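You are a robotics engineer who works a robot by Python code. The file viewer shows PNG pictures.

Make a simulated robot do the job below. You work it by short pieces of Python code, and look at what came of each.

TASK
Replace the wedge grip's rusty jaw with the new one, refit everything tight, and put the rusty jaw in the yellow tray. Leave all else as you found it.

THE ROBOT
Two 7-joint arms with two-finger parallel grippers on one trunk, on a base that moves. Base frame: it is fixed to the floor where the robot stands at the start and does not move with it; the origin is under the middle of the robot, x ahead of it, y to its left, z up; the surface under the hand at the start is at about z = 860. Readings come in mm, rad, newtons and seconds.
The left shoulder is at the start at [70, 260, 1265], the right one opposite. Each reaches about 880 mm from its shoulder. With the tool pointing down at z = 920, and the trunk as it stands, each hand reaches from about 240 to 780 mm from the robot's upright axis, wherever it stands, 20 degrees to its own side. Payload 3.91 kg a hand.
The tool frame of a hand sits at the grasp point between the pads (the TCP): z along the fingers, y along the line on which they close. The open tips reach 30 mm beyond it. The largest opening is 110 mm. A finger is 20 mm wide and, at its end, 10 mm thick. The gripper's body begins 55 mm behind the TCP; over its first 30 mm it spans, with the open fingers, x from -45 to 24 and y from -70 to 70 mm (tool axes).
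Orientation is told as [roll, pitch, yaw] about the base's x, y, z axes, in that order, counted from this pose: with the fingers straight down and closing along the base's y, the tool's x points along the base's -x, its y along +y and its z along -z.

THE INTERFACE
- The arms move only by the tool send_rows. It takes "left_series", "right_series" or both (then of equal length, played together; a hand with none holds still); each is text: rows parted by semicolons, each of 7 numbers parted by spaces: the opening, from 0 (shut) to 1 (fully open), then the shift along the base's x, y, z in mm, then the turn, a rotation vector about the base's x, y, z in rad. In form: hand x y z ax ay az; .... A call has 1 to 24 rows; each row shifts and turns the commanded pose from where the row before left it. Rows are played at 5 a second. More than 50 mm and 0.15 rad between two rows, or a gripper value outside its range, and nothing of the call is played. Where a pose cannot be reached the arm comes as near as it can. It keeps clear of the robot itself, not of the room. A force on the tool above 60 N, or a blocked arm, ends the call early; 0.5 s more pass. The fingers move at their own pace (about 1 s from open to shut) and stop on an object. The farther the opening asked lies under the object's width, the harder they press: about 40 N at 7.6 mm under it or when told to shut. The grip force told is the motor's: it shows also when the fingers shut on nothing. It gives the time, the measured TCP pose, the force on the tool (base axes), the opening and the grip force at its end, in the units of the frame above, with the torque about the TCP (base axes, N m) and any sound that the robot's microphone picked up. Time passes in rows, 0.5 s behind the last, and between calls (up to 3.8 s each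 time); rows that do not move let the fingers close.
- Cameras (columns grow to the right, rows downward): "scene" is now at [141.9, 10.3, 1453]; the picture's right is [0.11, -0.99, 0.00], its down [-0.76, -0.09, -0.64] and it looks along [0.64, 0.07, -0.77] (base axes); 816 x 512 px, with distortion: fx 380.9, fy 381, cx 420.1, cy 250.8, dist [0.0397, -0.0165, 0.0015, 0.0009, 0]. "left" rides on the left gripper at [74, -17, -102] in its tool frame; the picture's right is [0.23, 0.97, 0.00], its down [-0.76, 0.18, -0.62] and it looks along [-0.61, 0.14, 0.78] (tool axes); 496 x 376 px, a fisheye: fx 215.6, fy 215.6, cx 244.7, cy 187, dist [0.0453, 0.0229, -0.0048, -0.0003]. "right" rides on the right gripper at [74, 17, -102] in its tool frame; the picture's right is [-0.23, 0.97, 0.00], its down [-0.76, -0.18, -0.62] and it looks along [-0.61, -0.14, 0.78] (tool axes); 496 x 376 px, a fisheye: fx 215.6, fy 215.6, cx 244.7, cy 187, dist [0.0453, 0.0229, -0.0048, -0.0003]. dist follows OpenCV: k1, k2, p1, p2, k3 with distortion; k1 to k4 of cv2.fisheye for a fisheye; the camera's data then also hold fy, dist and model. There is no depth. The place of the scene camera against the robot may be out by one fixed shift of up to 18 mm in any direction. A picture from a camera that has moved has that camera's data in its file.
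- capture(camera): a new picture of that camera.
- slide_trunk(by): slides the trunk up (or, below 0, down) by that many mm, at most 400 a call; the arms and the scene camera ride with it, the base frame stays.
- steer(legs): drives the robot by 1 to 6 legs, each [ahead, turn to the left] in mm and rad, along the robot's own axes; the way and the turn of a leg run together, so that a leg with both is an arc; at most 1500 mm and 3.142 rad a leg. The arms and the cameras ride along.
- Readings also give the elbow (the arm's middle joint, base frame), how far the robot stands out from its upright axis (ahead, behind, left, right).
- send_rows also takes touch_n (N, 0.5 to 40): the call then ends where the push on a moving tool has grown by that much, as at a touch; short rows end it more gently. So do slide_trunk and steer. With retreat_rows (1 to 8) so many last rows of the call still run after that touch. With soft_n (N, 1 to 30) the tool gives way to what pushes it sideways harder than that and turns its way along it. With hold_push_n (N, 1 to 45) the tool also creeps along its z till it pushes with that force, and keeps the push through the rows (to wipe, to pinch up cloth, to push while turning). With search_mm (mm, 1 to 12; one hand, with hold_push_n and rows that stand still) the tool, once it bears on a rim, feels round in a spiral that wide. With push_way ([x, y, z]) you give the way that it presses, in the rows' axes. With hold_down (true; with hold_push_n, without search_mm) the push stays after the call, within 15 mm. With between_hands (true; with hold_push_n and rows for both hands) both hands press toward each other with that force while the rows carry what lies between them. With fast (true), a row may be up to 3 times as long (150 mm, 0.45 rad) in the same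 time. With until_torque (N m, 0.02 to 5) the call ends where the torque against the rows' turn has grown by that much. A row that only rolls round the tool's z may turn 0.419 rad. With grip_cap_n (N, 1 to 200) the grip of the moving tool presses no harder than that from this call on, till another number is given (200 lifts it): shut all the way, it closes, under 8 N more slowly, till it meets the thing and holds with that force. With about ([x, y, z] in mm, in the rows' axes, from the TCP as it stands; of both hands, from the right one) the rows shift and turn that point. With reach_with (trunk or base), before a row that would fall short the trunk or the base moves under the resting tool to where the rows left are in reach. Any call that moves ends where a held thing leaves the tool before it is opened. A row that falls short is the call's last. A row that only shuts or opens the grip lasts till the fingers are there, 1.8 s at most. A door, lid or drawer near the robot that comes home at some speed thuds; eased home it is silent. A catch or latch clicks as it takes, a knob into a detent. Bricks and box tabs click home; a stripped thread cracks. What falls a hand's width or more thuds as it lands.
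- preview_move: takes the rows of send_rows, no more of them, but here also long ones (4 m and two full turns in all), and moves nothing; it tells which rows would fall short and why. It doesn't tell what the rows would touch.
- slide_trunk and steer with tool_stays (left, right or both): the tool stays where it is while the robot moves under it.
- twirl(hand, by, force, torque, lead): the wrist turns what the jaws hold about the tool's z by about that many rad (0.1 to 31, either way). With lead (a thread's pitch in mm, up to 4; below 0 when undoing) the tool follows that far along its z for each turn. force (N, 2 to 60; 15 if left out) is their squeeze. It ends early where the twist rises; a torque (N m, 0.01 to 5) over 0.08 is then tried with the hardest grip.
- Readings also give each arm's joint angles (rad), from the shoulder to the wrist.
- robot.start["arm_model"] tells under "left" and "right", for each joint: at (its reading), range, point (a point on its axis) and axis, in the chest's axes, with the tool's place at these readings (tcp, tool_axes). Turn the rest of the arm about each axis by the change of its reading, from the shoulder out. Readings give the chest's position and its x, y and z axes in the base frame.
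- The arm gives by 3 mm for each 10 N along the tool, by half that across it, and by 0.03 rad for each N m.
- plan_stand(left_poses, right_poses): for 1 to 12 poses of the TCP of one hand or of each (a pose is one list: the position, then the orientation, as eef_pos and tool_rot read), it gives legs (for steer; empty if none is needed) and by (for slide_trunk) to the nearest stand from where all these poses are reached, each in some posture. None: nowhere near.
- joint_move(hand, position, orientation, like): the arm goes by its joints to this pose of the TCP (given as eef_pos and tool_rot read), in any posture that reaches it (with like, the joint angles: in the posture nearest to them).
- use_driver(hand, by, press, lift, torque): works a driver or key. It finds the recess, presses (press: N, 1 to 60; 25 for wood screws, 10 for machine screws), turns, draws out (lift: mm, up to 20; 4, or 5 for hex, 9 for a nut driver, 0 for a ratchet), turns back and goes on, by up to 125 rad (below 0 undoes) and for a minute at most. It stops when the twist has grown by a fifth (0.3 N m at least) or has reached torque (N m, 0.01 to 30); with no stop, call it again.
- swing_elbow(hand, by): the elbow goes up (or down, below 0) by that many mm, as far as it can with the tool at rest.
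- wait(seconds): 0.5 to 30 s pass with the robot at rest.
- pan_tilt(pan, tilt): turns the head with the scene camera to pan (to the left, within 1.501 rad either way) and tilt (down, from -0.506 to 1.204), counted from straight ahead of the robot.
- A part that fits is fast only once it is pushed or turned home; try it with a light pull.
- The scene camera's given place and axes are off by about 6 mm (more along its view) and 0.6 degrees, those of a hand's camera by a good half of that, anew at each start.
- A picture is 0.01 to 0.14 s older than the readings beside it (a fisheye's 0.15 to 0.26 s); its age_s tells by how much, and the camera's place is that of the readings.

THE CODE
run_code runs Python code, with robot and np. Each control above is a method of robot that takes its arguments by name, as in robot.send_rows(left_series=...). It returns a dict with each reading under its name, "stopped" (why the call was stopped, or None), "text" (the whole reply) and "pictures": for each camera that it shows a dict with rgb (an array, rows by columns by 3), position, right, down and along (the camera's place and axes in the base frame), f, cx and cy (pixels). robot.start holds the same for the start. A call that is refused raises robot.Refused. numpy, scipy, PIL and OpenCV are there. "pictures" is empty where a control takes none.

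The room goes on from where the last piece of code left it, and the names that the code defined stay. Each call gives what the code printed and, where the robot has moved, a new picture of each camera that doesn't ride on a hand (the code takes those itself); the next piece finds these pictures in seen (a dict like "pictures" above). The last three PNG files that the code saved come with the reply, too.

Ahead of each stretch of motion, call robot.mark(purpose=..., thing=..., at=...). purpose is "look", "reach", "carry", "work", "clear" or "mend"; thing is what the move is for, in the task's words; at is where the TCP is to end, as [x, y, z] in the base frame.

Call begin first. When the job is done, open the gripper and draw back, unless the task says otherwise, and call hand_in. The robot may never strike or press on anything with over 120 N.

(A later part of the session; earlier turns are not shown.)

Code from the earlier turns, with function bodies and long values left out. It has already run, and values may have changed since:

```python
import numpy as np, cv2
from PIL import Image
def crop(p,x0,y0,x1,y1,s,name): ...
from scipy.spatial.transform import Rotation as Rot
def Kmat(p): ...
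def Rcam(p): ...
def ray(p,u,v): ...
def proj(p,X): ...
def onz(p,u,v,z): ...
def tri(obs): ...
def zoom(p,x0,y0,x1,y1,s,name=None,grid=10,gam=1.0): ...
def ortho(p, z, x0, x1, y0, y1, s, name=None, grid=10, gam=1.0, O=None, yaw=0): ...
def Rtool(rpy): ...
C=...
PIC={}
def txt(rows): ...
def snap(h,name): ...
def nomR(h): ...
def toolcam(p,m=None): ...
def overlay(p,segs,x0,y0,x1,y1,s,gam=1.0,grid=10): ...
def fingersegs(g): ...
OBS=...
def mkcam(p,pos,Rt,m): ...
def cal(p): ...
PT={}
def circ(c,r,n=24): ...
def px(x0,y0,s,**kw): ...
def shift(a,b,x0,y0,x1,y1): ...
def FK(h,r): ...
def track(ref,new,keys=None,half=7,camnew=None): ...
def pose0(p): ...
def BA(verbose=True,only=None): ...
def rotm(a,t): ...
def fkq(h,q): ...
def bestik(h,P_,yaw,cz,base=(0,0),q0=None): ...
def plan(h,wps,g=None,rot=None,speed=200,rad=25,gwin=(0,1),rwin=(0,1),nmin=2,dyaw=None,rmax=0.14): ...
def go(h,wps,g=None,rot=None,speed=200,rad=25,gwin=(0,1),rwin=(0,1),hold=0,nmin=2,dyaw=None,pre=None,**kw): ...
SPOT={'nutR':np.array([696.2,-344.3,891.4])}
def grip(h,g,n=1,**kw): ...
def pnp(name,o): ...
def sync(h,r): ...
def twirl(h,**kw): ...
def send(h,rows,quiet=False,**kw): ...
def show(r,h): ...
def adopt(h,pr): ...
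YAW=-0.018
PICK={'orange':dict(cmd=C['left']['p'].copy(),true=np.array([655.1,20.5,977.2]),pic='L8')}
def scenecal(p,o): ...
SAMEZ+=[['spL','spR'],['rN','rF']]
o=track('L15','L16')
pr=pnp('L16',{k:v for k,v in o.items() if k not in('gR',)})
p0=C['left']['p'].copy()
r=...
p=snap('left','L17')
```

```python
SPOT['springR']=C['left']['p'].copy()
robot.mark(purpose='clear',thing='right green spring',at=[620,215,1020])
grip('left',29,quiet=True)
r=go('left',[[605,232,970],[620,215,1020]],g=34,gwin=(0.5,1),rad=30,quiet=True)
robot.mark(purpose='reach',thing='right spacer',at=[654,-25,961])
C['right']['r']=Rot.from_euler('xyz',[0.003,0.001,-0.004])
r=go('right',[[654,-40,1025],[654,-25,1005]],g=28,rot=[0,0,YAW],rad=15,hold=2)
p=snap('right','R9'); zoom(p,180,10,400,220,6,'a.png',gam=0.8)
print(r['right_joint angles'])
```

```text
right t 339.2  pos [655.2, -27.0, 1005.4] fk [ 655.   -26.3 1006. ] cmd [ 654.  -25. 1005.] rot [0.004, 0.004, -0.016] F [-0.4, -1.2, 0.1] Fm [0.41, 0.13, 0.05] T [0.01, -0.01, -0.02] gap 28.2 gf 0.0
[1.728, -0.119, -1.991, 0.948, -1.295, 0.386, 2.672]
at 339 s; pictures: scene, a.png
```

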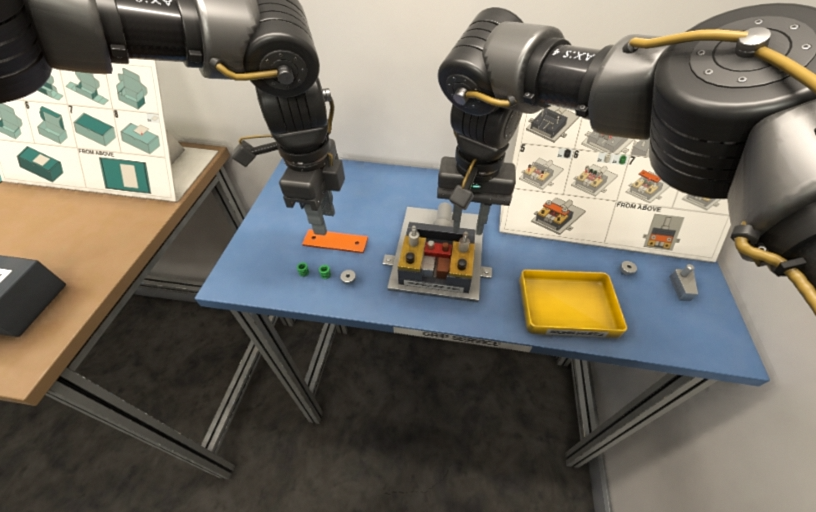

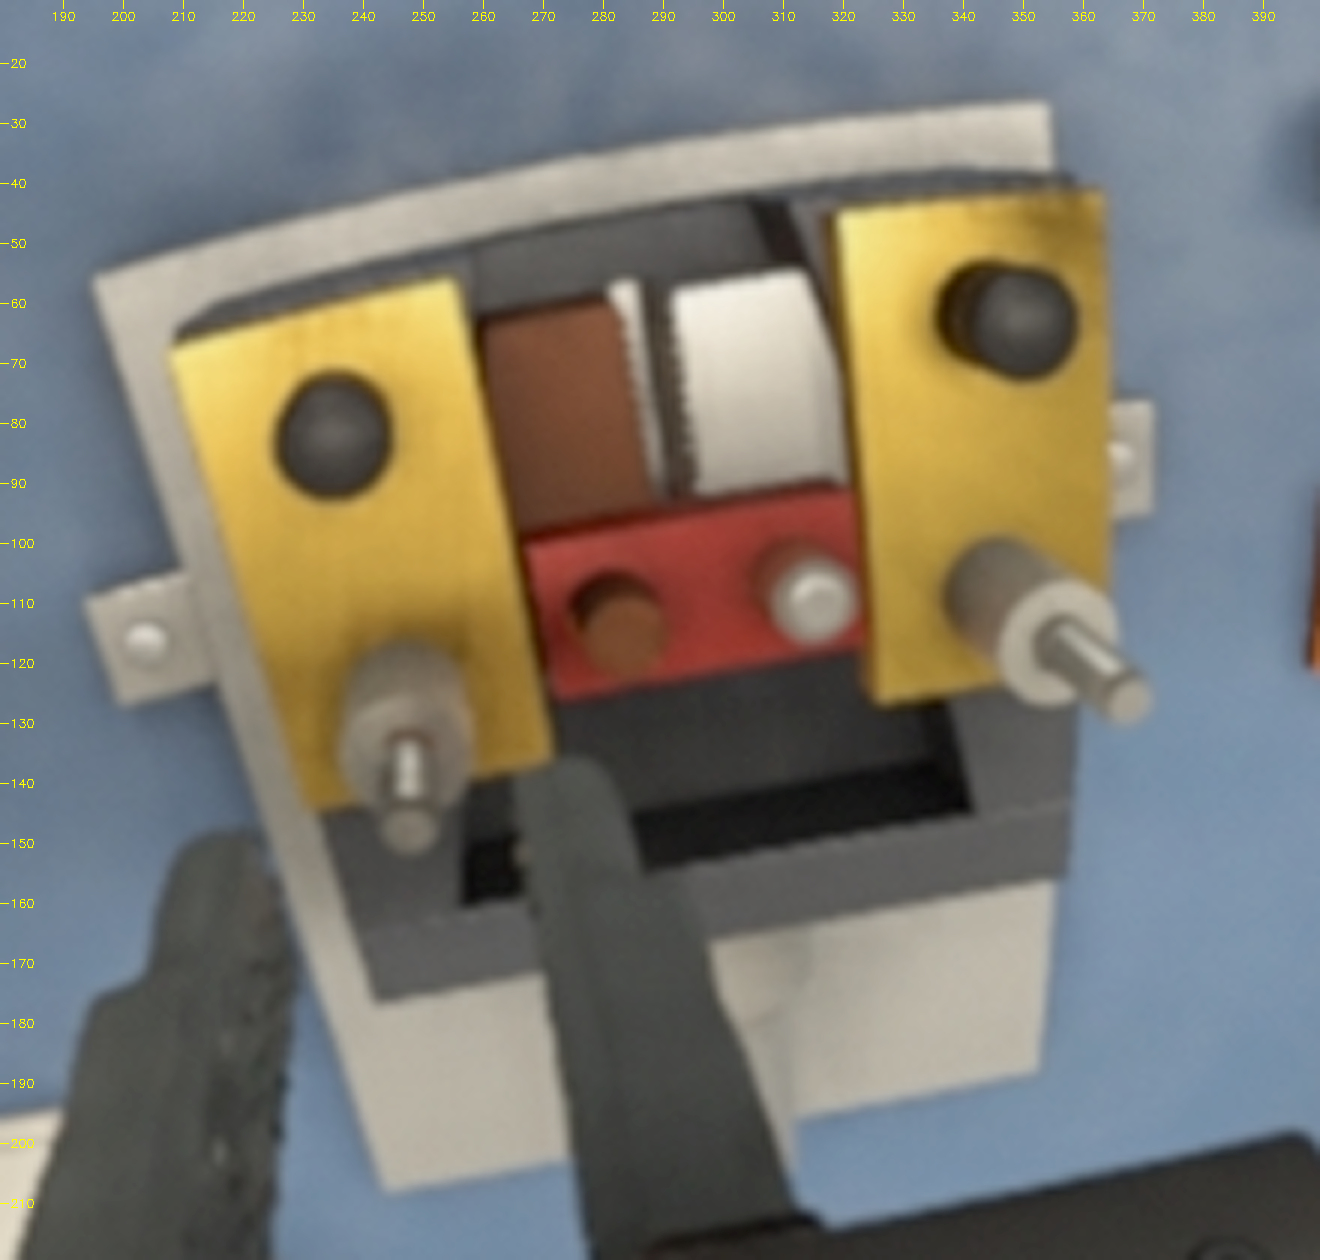

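```python
OBS['R9']=px(180,10,6,nutL=(1128,701),studR=(409,831),capL=(1026,325),capR=(333,439),tabR=(145,641),bNR=(92,279),bNL=(1050,101),bFR=(386,1194),bFL=(1039,1072),yRo=(168,352),yRi=(456,277),yLi=(837,213),yLo=(1104,190),sNi=(671,290),sNo=(803,268),hFR=(377,1004),hFL=(1066,877),spL=(1057,642),spR=(407,751),pegL=(814,601),pegR=(622,631),yLfi=(878,706),yRfi=(553,764),yRfo=(312,812),rN=(852,489),rNR=(526,545),rFR=(558,701))
OBS['L15'].update(px(140,10,6,ruNi=(365,613),ruNo=(349,727)))
OBS['R9'].update(px(180,10,6,ruNi=(612,303),ruNo=(483,326)))
OBS['L2'].update(px(90,10,5,ruNi=(574,249),ruNo=(476,236)))
SAMEZ[6]=['sNi','sNo','ruNi','ruNo']; SAMEZ+=[['pegL','pegR']]
BA(only=['nutL','studR','spL','spR','pegL','rN','rF','yLfi','yRfi','yRi','yRo','capR','sNi','sNo','ruNi','ruNo'])
q=cal('R9')
for k,z in (('pegR',PT['pegL'][2]),('rNR',PT['rN'][2]),('rFR',PT['rN'][2]),('yRfo',922.1)): print(k,np.round(onz(q,*OBS['R9'][k],z),1))
pr=pnp('R9',{k:v for k,v in OBS['R9'].items() if k in PT})
```

```text
cost 154.65299120553354 708
L [ 1.34  0.23 -1.46] [-0.0023 -0.0041  0.0002] R [-1.34 -0.87  2.28] [-0.0012 -0.0004 -0.006 ] [ 1.56  0.43  9.44 29.97]
R2 [ 0.6  -0.51 -1.45] [-0.001   0.0004  0.0002]
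R1 [ 1.05  1.27 -0.18] [-0.0006 -0.     -0.0006]
R0 [0.34 0.09 0.09] [ 0.0008 -0.0004 -0.0019]
L0 [ 0.31 -0.29  0.6 ] [-0.0011 -0.0017  0.0006]
R3 [ 0.08 -0.31  0.92] [ 0.0004 -0.0004  0.    ]
R3b [ 0.16 -0.15 -0.24] [-0.0002 -0.0007 -0.0002]
R5 [ 0.43  0.27 -0.34] [-0.0002 -0.0008 -0.0016]
R6 [ 0.23 -0.45  0.34] [-0.0003 -0.0011  0.001 ]
L2 [-0.13 -0.17 -0.27] [ 0.      0.0012 -0.0002]
L1 [-0.23  0.37  0.2 ] [ 0.0005 -0.0002 -0.0004]
L3 [-0.06 -0.12 -0.23] [-0.0004  0.0003  0.0005]
L7 [-0.64  0.62 -0.75] [0.0013 0.0014 0.0026]
L11 [-0.04 -0.18  0.59] [ 0.0007  0.0001 -0.0004]
L12 [ 0.08  0.05 -0.36] [ 0.0008 -0.0001 -0.002 ]
L15 [-0.18  0.04  0.01] [-0.0011 -0.001  -0.0008]
R9 [-0.23 -0.15  0.5 ] [0.0001 0.001  0.0014]
capR [611.9 -24.1 935.9] [0.2 0.3 0.7]
nutL [655.7  67.1 966.2] [0.2 0.2 0.6]
pegL [647.3  34.2 936.9] [0.3 0.3 0.9]
rF [659.2  45.  924.4] [0.4 0.4 1. ]
rN [636.2  45.  924.4] [0.3 0.3 0.9]
ruNi [605.   17.5 912.1] [0.3 0.3 0.8]
ruNo [604.7  -1.1 912.1] [0.3 0.3 0.8]
sNi [605.3  25.5 912.2] [0.2 0.2 0.7]
sNo [605.6  45.4 912.2] [0.3 0.3 0.8]
spL [656.1  67.1 944.3] [0.3 0.3 0.8]
spR [653.7 -25.  944.4] [0.3 0.4 0.8]
studR [654.  -24.8 966. ] [0.3 0.3 0.7]
yLfi [671.7  46.8 922.2] [0.3 0.3 0.7]
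yRfi [670.2  -5.3 922.2] [0.3 0.4 0.7]
yRi [596.5  -3.8 922.2] [0.2 0.2 0.7]
yRo [596.3 -43.7 922.3] [0.3 0.3 0.7]
R5 {'oFR': [0.2, 1.1]}
L1 {'yRi': [-1.1, -0.0]}
L11 {'nutL': [-0.1, 1.2]}
L12 {'sNi': [0.1, -1.2]}
L15 {'yRfi': [0.3, 1.2]}
[[0.1, 0.3], [0.3, 0.1], [0.1, -0.2], [-0.1, 0.1], [-0.1, -0.1], [0.1, -0.2], [-0.2, -0.4], [0.1, 0.0], [-0.2, 0.4], [0.3, 0.1], [-0.3, 0.6], [0.3, 0.3], [0.0, -0.3], [0.2, -0.9]]
pegR [646.    7.2 936.9]
rNR [634.9  -2.7 924.4]
rFR [659.6  -2.8 924.4]
yRfo [669.8 -44.1 922.1]
pnp R9 25 tcp [ 654.3  -26.  1005.8] rot [ 0.002   0.0032 -0.0153] cmd [ 654.  -25. 1005.] rms 0.26
at 339 s; pictures: none, as the robot has not moved
```

```python
PT['pegR']=onz(q,*OBS['R9']['pegR'],PT['pegL'][2])
FIX=['nutL','studR','capL','tabR','tabL','bNR','bNL','bFR','bFL','yLi','yLo','hFR','hFL','spL','yLfi','yLfo']
def loc(name,ref,keys=None,extra=()):
    o=track(ref,name,keys=[k for k in (keys or FIX+list(extra)) if k in OBS[ref]]); 
    pr=pnp(name,o); PIC[name]['o']=o; PIC[name]['pr']=pr; return pr
adopt('right',pr)
r=go('right',[[653.8,-24.9,995],[653.8,-24.9,960.5]],rot=[0,0,YAW],g=26,speed=80,rad=5)
r=grip('right',0,n=2,grip_cap_n=15)
p=snap('right','R10'); zoom(p,180,40,400,230,4,'a.png',gam=0.8)
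pr=loc('R10','R9',extra=['capR','yRo','yRi','sNi','sNo'])
PICK['spacer']=dict(cmd=C['right']['p'].copy(),true=pr[0],pic='R10')
if 16<r['right_finger_gap']<20 and np.linalg.norm(r['right_mean force'])<4:
    robot.mark(purpose='carry',thing='right spacer, to the bench behind the tray',at=[700,-285,899])
    r=go('right',[C['right']['p']+[0,0,52]],speed=50,touch_n=6)
    p=snap('right','R11'); zoom(p,180,40,400,230,4,'b.png',gam=0.8)
```

```text
right t 340.5  pos [655.1, -25.0, 959.4] fk [655.3 -24.7 960.7] cmd [653.8 -24.9 960.5] rot [0.005, -0.003, -0.025] F [0.0, -0.1, 0.1] Fm None T [-0.02, 0.04, -0.02] gap 27.2 gf 0.0
right t 342.2  pos [654.7, -24.9, 959.3] fk [654.2 -24.  960.1] cmd [653.8 -24.9 960.5] rot [0.003, -0.001, -0.025] F [-0.6, -0.1, 0.1] Fm [-0.09, 0.13, 0.04] T [0.0, 0.03, -0.01] gap 17.3 gf 12.5
pnp R10 12 tcp [654.  -24.3 959.5] rot [ 0.0003 -0.0033 -0.0234] cmd [653.8 -24.9 960.5] rms 0.47
right t 345.0  pos [653.0, -24.4, 1011.6] fk [ 653.5  -25.6 1012.2] cmd [ 653.8  -24.9 1012.5] rot [-0.001, -0.002, -0.024] F [-0.7, 0.2, 0.0] Fm None T [0.03, -0.01, -0.04] gap 17.3 gf 11.3
at 345 s; pictures: scene, a.png, b.png
```

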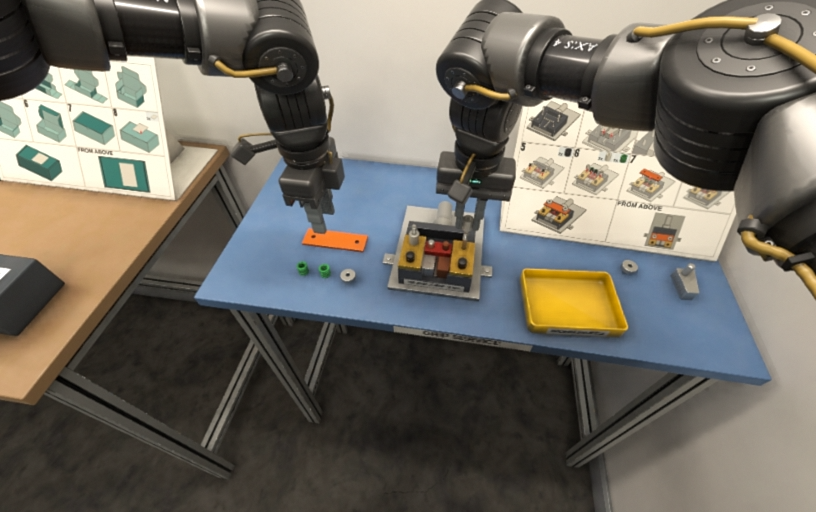

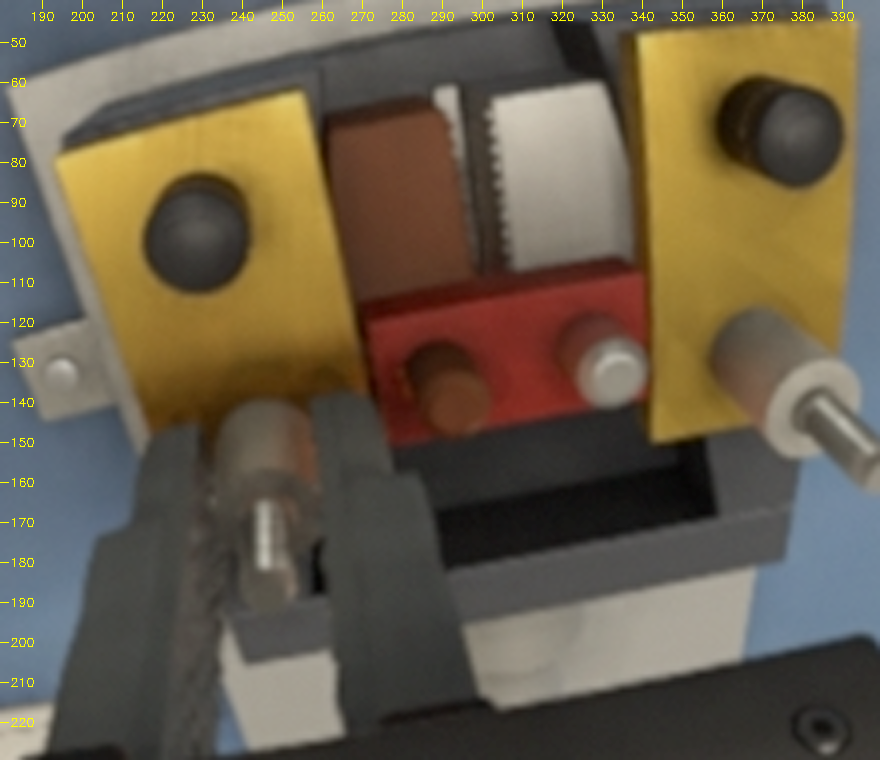

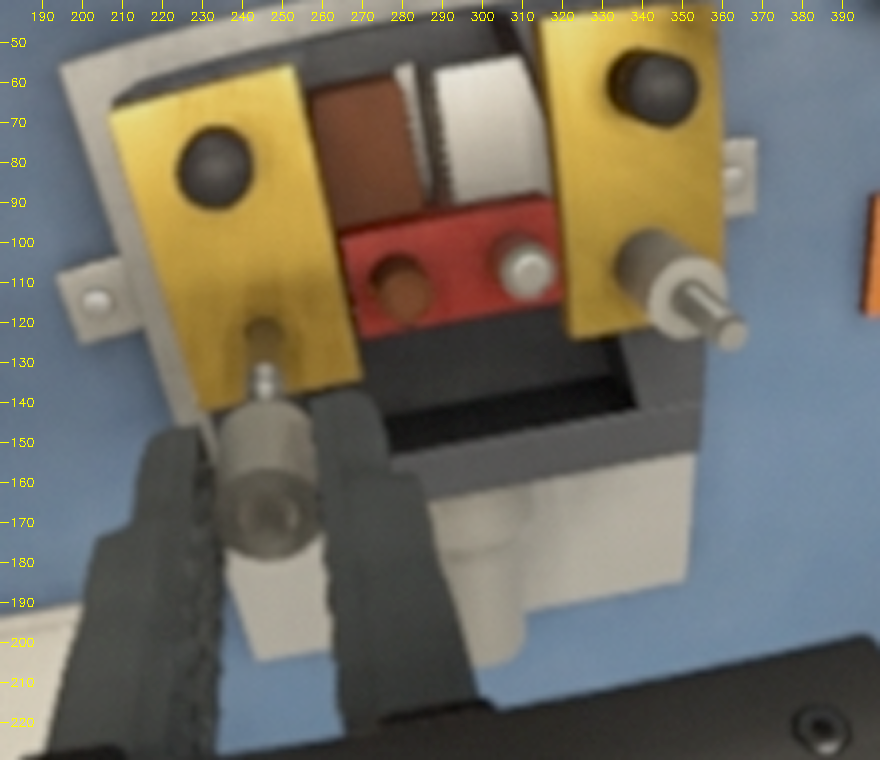

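```python
r=go('right',[[660,-45,1020],[700,-287,1005],[700,-287,907]],rad=[12,55],speed=200)
r=go('right',[[700,-287,893]],speed=30,touch_n=2.0)
p=snap('right','R12'); zoom(p,60,60,400,230,3,'a.png',gam=0.8)
if r['stopped']:
    SPOT['spacer']=C['right']['p'].copy()
    robot.mark(purpose='clear',thing='right spacer',at=[700,-287,960])
    grip('right',28,quiet=True)
    robot.mark(purpose='reach',thing='right black cap',at=[611.9,-24.1,955])
    r=go('right',[[700,-287,1000],[612,-45,1012],[611.9,-24.1,985]],rad=[50,18],hold=2)
    p=snap('right','R13'); zoom(p,180,70,400,230,6,'b.png',gam=0.7)
    pr=loc('R13','R9',extra=['capR','yRo','yRi','sNi','sNo'])
```

```text
right t 348.1  pos [700.6, -286.6, 906.1] fk [ 700.4 -287.   906.1] cmd [ 700. -287.  907.] rot [-0.003, -0.003, -0.019] F [0.3, 0.3, 0.9] Fm None T [0.02, 0.0, 0.0] gap 17.3 gf 12.1
right t 349.7 STOP stopped in row 4 (right hand): the force on the tool changed by as much as was asked; the  pos [700.0, -286.5, 895.7] fk [ 700.4 -287.3  895. ] cmd [ 700.  -287.   895.4] rot [-0.001, -0.001, -0.019] F [0.1, 0.5, 1.2] Fm None T [-0.03, -0.02, -0.06] gap 17.3 gf 12.1
right t 353.5  pos [612.4, -23.0, 985.7] fk [612.1 -24.4 985. ] cmd [611.9 -24.1 985. ] rot [-0.004, 0.002, -0.023] F [0.3, -0.3, 0.7] Fm [0.34, -0.26, -0.07] T [0.07, 0.01, 0.0] gap 28.5 gf 0.1
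pnp R13 8 tcp [611.8 -24.2 985.6] rot [-0.0031 -0.0002 -0.0208] cmd [611.9 -24.1 985. ] rms 0.43
at 354 s; pictures: scene, a.png, b.png
```

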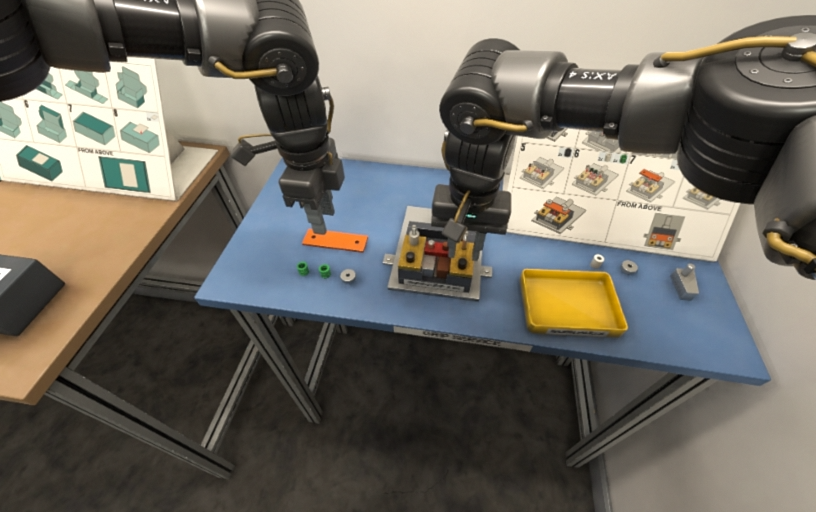

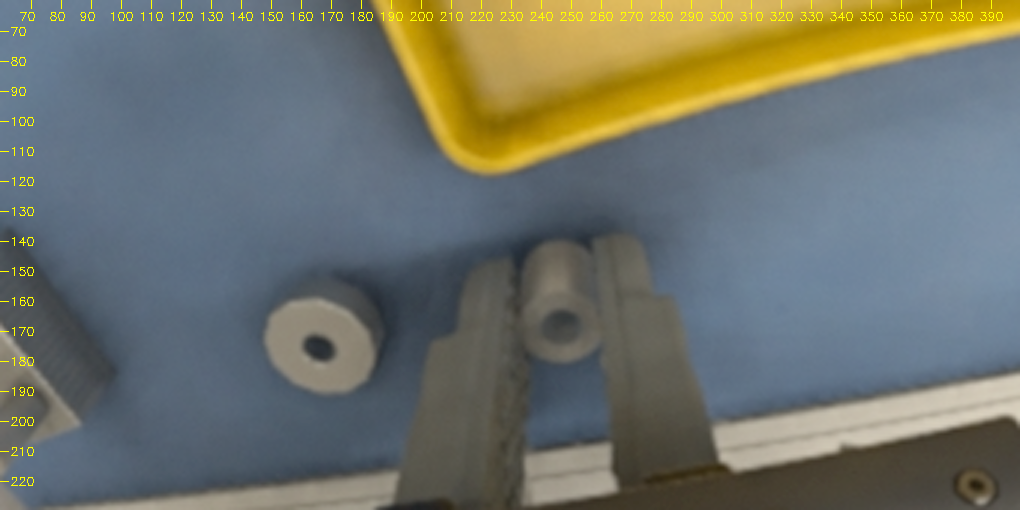

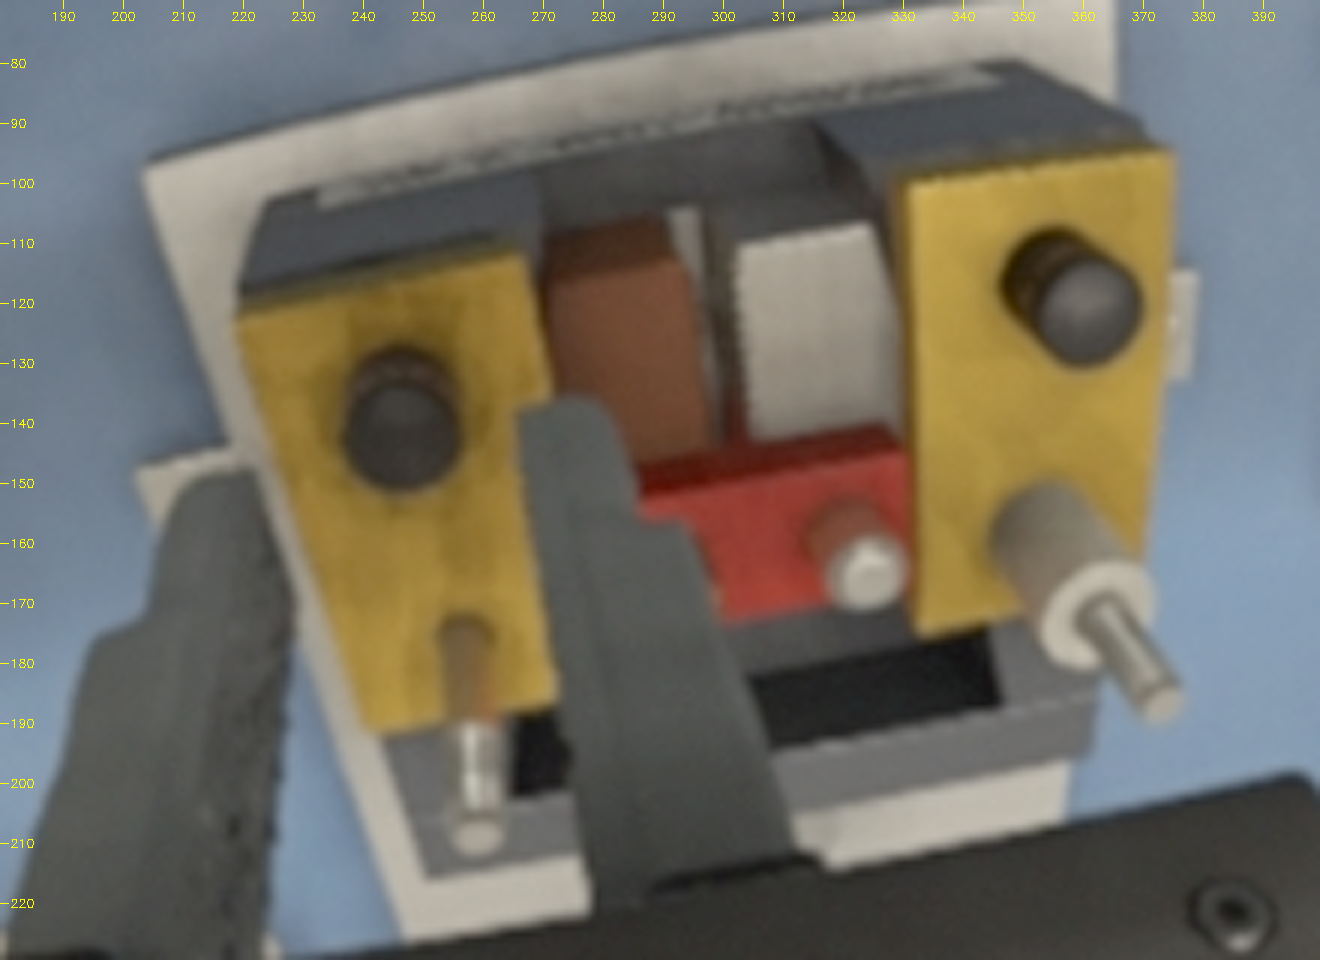

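```python
print(shift(PIC['R11'],PIC['R12'],237,155,257,178), shift(PIC['L13'],PIC['L14'],235,155,255,178),shift(PIC['L16'],PIC['L17'],235,155,255,178))
adopt('right',pr)
r=go('right',[[611.9,-24.1,955.0]],rot=[0,0,YAW],g=25,speed=80)
r=grip('right',0,n=2,grip_cap_n=25)
p=snap('right','R14'); zoom(p,180,70,400,230,4,'a.png',gam=0.7)
pr=loc('R14','R9',extra=['yRo','yRi','sNi','sNo'])
PICK['cap']=dict(cmd=C['right']['p'].copy(),true=pr[0],pic='R14')
if 12<r['right_finger_gap']<19 and np.linalg.norm(r['right_mean force'])<4:
    robot.mark(purpose='work',thing='pull the right black cap off its pin',at=[611.9,-24.1,975])
    r=go('right',[C['right']['p']+[0,0,20]],speed=15,touch_n=10)
    p=snap('right','R15'); zoom(p,180,70,400,230,4,'b.png',gam=0.7)
```

```text
[-4.038399   1.6611794] [-9.067129 -4.745647] [ 0.9224768  -0.18618353]
right t 355.2  pos [612.2, -23.7, 955.1] fk [612.3 -24.5 953.7] cmd [611.9 -24.1 955. ] rot [0.007, -0.001, -0.022] F [0.8, 0.0, -0.3] Fm None T [0.04, -0.02, -0.02] gap 25.2 gf 0.1
right t 356.2  pos [612.2, -23.8, 955.2] fk [611.4 -24.8 953.4] cmd [611.9 -24.1 955. ] rot [0.004, -0.001, -0.021] F [-0.8, 0.0, 0.8] Fm [-0.14, -0.48, 0.64] T [-0.04, 0.03, 0.01] gap 15.3 gf 23.8
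pnp R14 7 tcp [611.9 -23.8 953.6] rot [ 0.0016  0.0019 -0.0214] cmd [611.9 -24.1 955. ] rms 0.37
right t 358.5  pos [611.4, -23.1, 974.2] fk [612.2 -24.8 974.3] cmd [611.9 -24.1 975. ] rot [0.004, -0.003, -0.021] F [0.4, -0.2, 0.4] Fm None T [0.02, -0.02, 0.02] gap 15.3 gf 22.9
    heard: pop
at 359 s; pictures: scene, a.png, b.png
```

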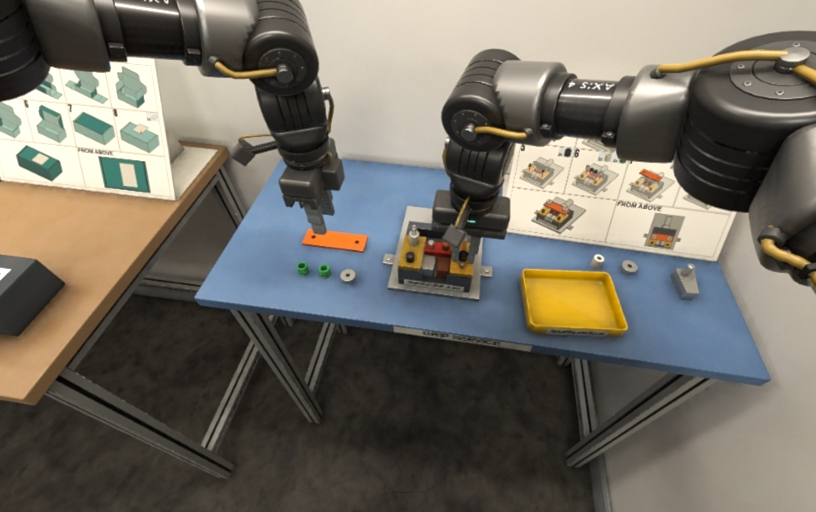

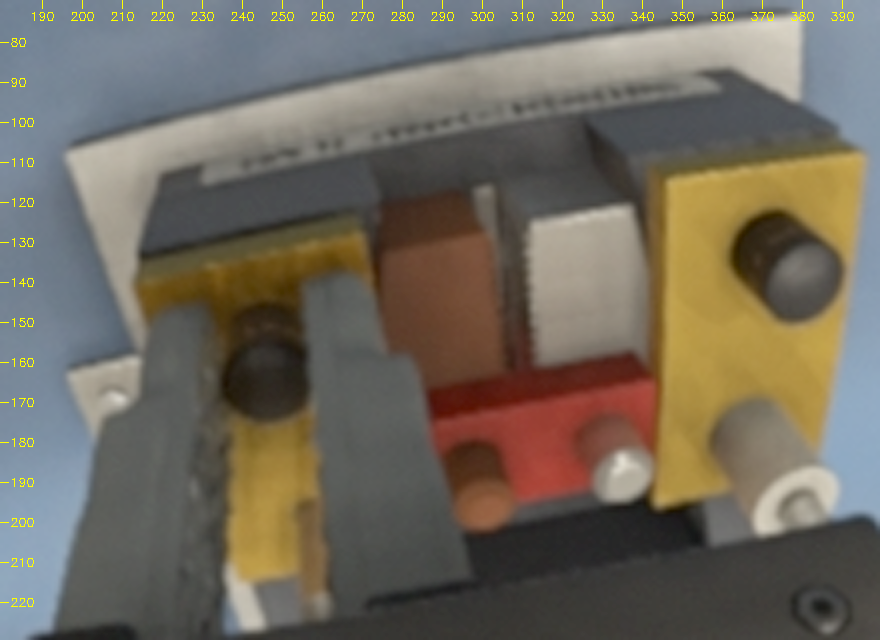

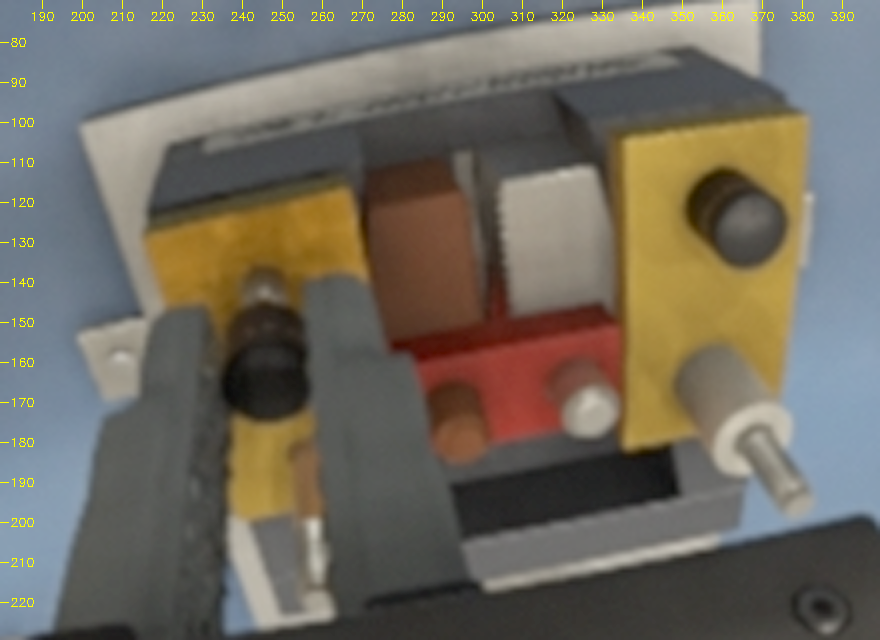

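```python
robot.mark(purpose='carry',thing='right black cap, to the bench behind the tray',at=[700,-232,892])
r=go('right',[[612,-35,1000],[700,-232,985],[700,-232,902]],rad=[20,50],speed=200)
r=go('right',[[700,-232,887]],speed=20,touch_n=2.0)
p=snap('right','R16'); zoom(p,60,60,400,230,3,'a.png',gam=0.8)
if r['stopped']:
    SPOT['cap']=C['right']['p'].copy()
    robot.mark(purpose='clear',thing='right black cap',at=[700,-232,960])
    grip('right',26,quiet=True)
    robot.mark(purpose='reach',thing='right yellow plate',at=[622,-24.3,945])
    r=go('right',[[700,-232,1000],[622,-45,1015],[622,-24.3,985]],g=50,gwin=(0.3,0.8),rad=[50,18],hold=2)
    p=snap('right','R17'); zoom(p,180,60,400,230,6,'b.png',gam=0.7)
    pr=loc('R17','R9',extra=['yRo','yRi','sNi','sNo'])
```

```text
right t 361.4  pos [699.8, -231.6, 900.5] fk [ 700.1 -230.8  900.1] cmd [ 700. -232.  902.] rot [0.004, -0.003, -0.019] F [0.4, -0.2, -0.5] Fm None T [-0.01, -0.02, -0.02] gap 15.3 gf 23.4
right t 363.2 STOP stopped in row 6 (right hand): the force on the tool changed by as much as was asked; the  pos [698.6, -231.5, 890.2] fk [ 699.9 -231.4  889.8] cmd [ 700. -232.  890.] rot [0.004, -0.003, -0.021] F [0.3, 0.6, -0.2] Fm None T [-0.02, -0.01, -0.01] gap 15.3 gf 23.6
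right t 366.8  pos [620.7, -22.9, 984.7] fk [620.1 -24.3 984.6] cmd [622.  -24.3 985. ] rot [0.0, -0.006, -0.021] F [0.9, 0.8, -0.5] Fm [0.04, 0.38, -0.56] T [0.01, -0.01, 0.0] gap 50.0 gf 0.0
pnp R17 8 tcp [621.3 -23.4 985.7] rot [-0.0003 -0.0054 -0.0199] cmd [622.  -24.3 985. ] rms 0.38
at 367 s; pictures: scene, a.png, b.png
```

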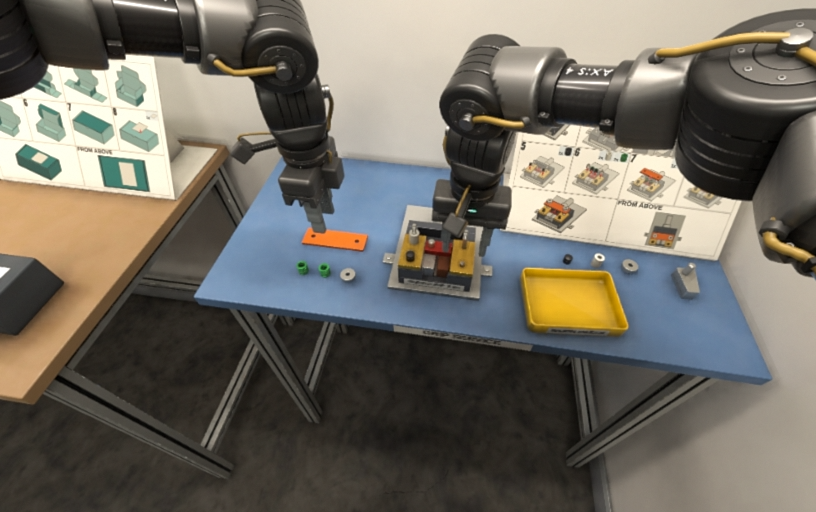

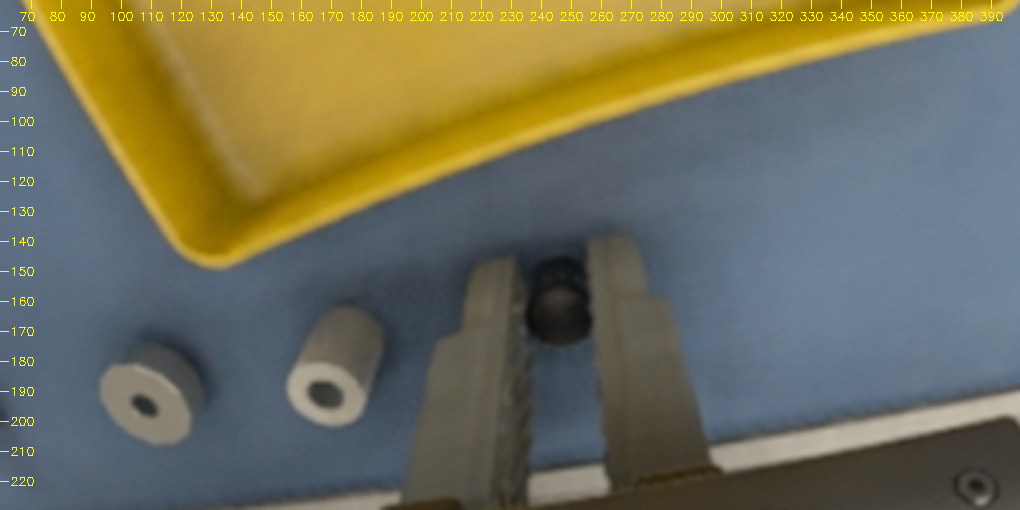

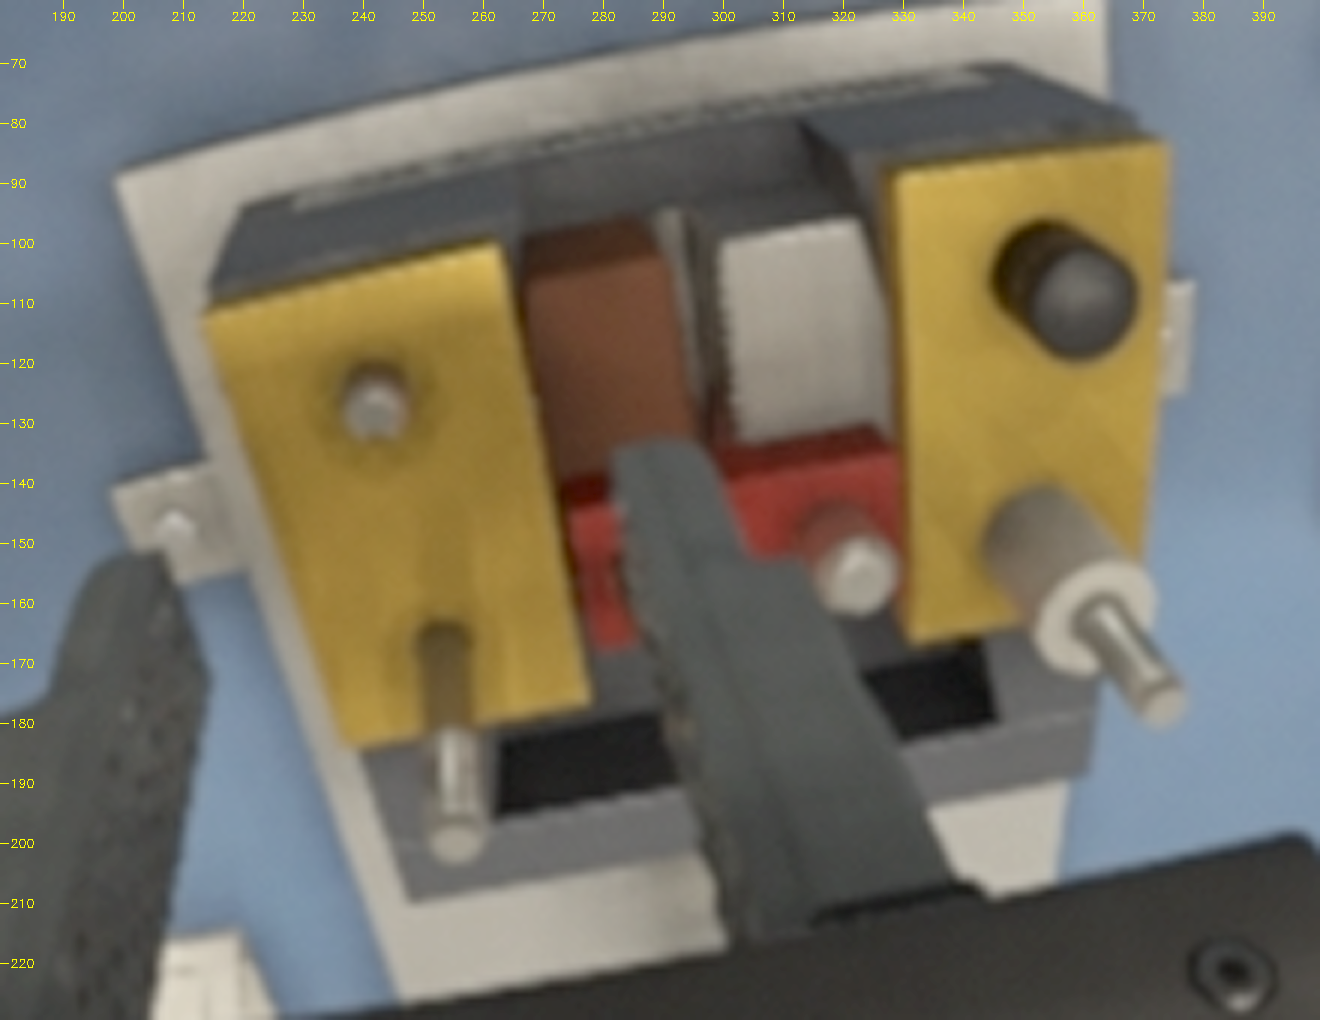

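```python
a=[]
for n in ['R10','R11','R12','R14','R16']:
    a.append(zoom(PIC[n],225,130,270,190,7,gam=0.6))
Image.fromarray(np.hstack(a)).save('a.png')
q=toolcam(PIC['R11'])
for z in (13,15,17,19): print('ctr',z,np.round(proj(q,[0,0,z]),1))
for z in (28,30,33,35,37): print('near edge',z,np.round(proj(q,[[9,0,z],[8,0,z]]),1).tolist())
a=[]
for n in ['L13','L14','L16','L17']:
    a.append(zoom(PIC[n],222,130,267,190,7,gam=0.6))
Image.fromarray(np.hstack(a)).save('b.png')
q=toolcam(PIC['L13'])
for z in (13,15,17,19): print('ctr',z,np.round(proj(q,[0,0,z]),1))
for z in (28,30,33,35,37): print('near edge',z,np.round(proj(q,[[9.5,0,z]]),1).tolist())
```

```text
ctr 13 [[246.7 168.2]]
ctr 15 [[246.6 166.5]]
ctr 17 [[246.6 164.8]]
ctr 19 [[246.6 163.1]]
near edge 28 [[243.4, 144.7], [243.8, 146.0]]
near edge 30 [[243.5, 143.3], [243.8, 144.6]]
near edge 33 [[243.5, 141.4], [243.8, 142.6]]
near edge 35 [[243.5, 140.1], [243.8, 141.3]]
near edge 37 [[243.5, 138.8], [243.9, 140.1]]
ctr 13 [[244.  169.5]]
ctr 15 [[244.  167.8]]
ctr 17 [[244.  166.2]]
ctr 19 [[244.  164.6]]
near edge 28 [[247.2, 146.1]]
near edge 30 [[247.1, 144.8]]
near edge 33 [[247.1, 142.8]]
near edge 35 [[247.1, 141.6]]
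near edge 37 [[247.1, 140.4]]
at 367 s; pictures: a.png, b.png
```

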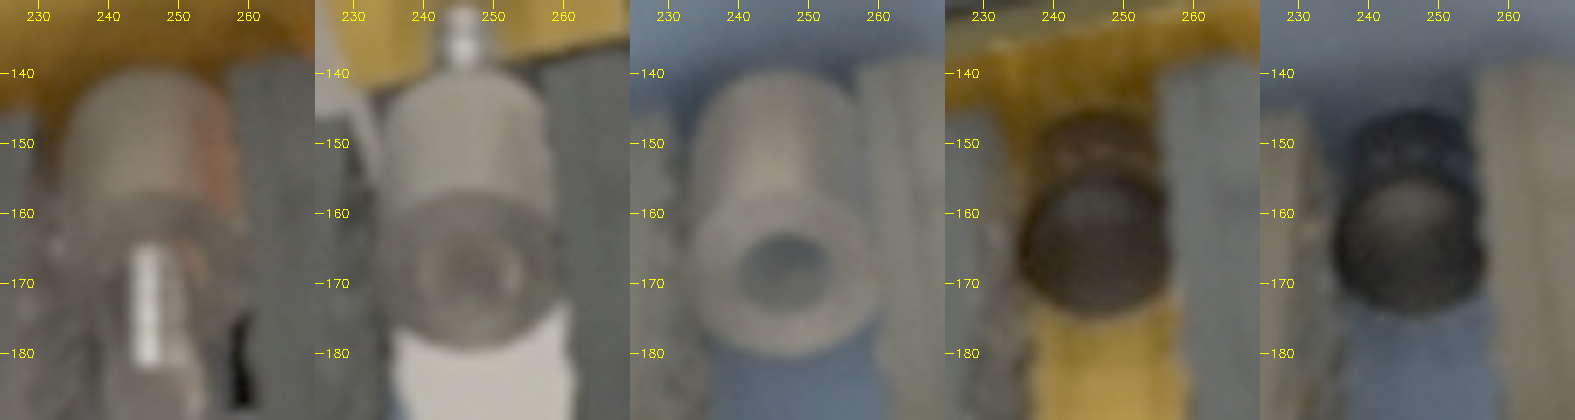

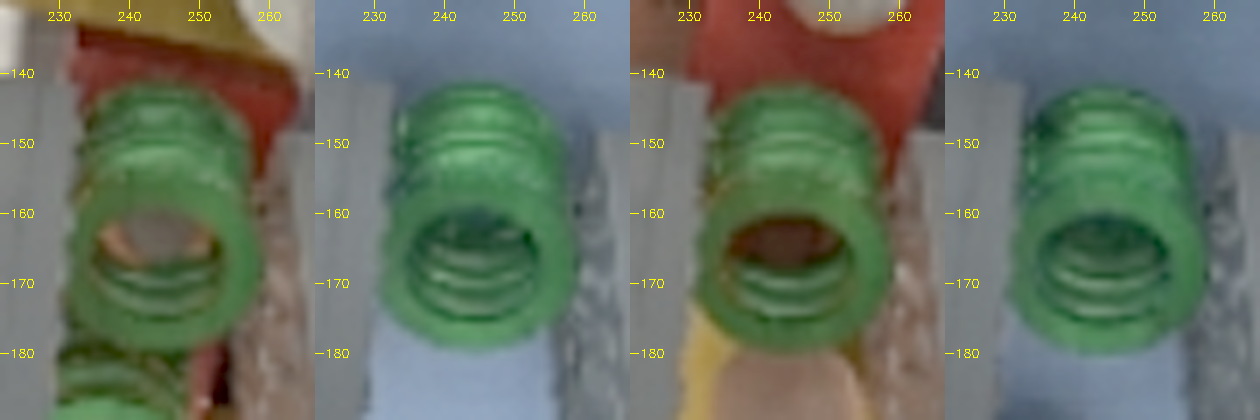

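```python
OBS['R17']=px(180,60,6,nutL=(1163,704),studR=(456,843),capL=(1083,305),pinR=(374,411),tabR=(174,527),bNR=(114,178),yRo=(204,318),yRi=(498,248),yLi=(897,177),yLo=(1172,146),sNi=(719,243),sNo=(854,219),hFR=(411,903),hFL=(1089,773),spL=(1094,617),pegL=(859,576),yLfi=(913,643),yRfi=(592,704),yRfo=(345,749),ruNi=(662,254),ruNo=(529,285))
pr=pnp('R17',{k:v for k,v in OBS['R17'].items() if k in PT}); adopt('right',pr)
print('pin',[np.round(onz(cal('R17'),*OBS['R17']['pinR'],z),1) for z in (930,933)])
r=go('right',[[622,-24.25,946.8]],rot=[0,0,YAW],g=48,speed=80)
r=grip('right',0,n=2,grip_cap_n=35)
p=snap('right','R18'); zoom(p,180,60,400,230,5,'a.png',gam=0.7)
pr=loc('R18','R17',extra=['sNi','sNo','pegL'])
```

```text
pnp R17 19 tcp [620.8 -23.4 985.7] rot [-0.0002 -0.0081 -0.0206] cmd [622.  -24.3 985. ] rms 0.39
pin [array([611.5, -24.5, 930. ]), array([610.3, -24.2, 933. ])]
right t 368.2  pos [622.7, -23.1, 946.0] fk [621.8 -25.4 945.3] cmd [622.  -24.2 946.8] rot [0.002, 0.006, -0.017] F [0.5, 0.1, -0.4] Fm None T [-0.02, 0.02, 0.0] gap 48.1 gf 0.0
right t 369.4  pos [623.2, -23.2, 946.4] fk [621.7 -24.7 945.5] cmd [622.  -24.2 946.8] rot [0.002, 0.006, -0.017] F [-1.0, -0.2, 1.3] Fm [-0.2, -0.47, -0.14] T [0.0, -0.1, -0.05] gap 39.4 gf 31.0
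pnp R18 9 tcp [623.1 -24.  946.3] rot [ 0.0003  0.0033 -0.017 ] cmd [622.  -24.2 946.8] rms 0.45
at 369 s; pictures: scene, a.png
```

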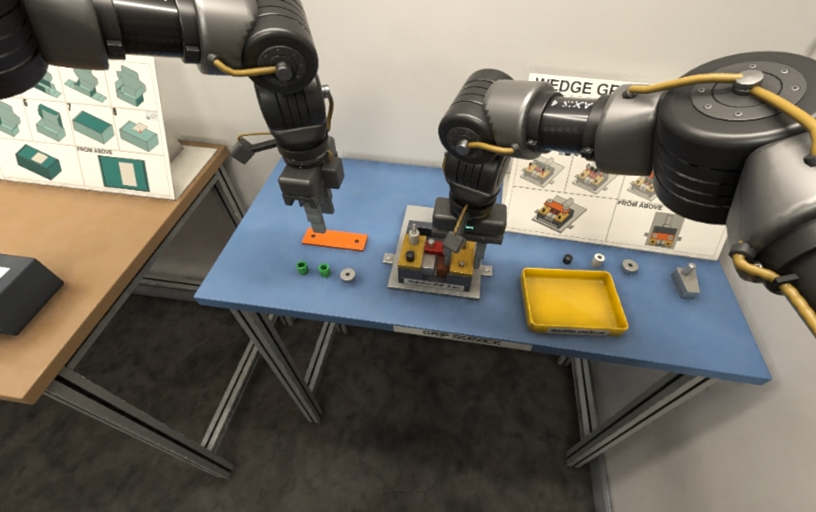

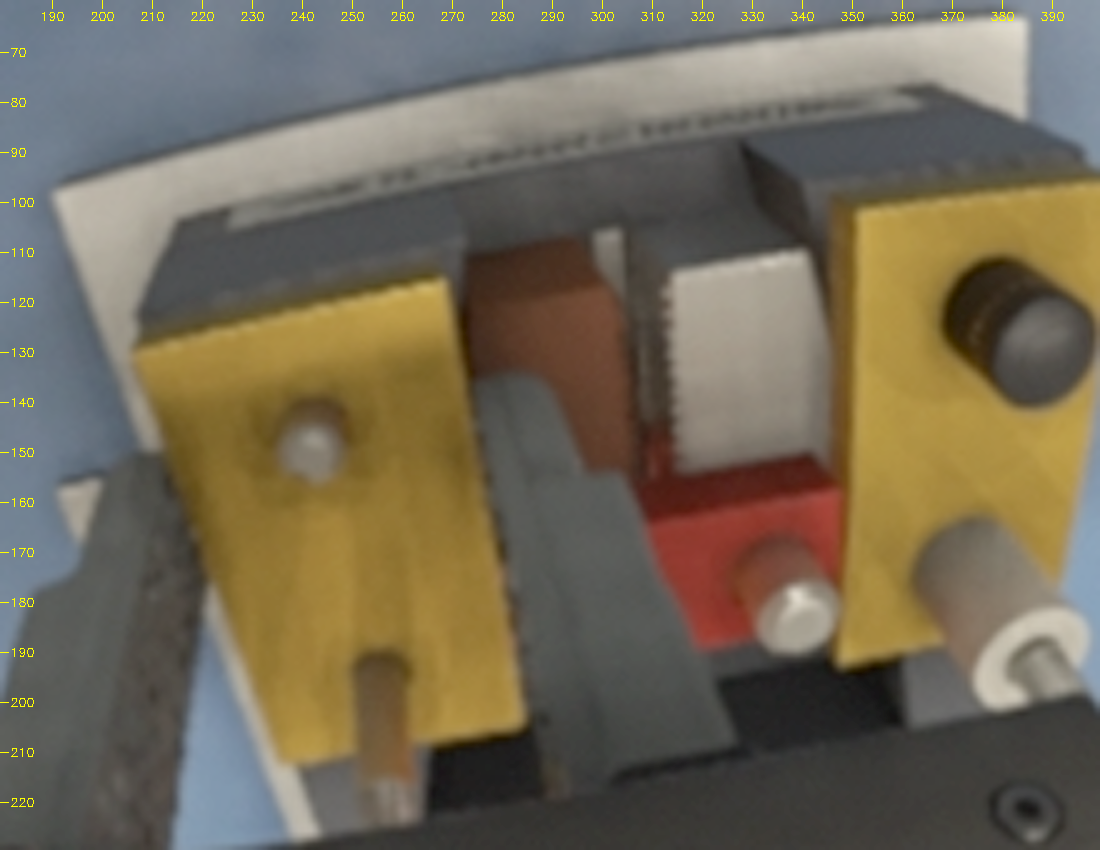

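```python
PICK['yellow']=dict(cmd=C['right']['p'].copy(),true=pr[0],R=pr[1],pic='R18')
robot.mark(purpose='carry',thing='right yellow plate, to the bench behind the tray',at=[695,-150,892])
r=go('right',[C['right']['p']+[0,0,60]],speed=40,touch_n=7,hold=0)
p=snap('right','R19'); zoom(p,180,60,400,230,5,'a.png',gam=0.7)
```

```text
right t 372.5  pos [623.3, -24.4, 1005.1] fk [ 623.4  -24.4 1006.6] cmd [ 622.   -24.2 1006.8] rot [0.002, 0.007, -0.019] F [0.4, 0.1, -2.4] Fm None T [0.02, 0.02, 0.03] gap 39.4 gf 30.7
at 373 s; pictures: scene, a.png
```

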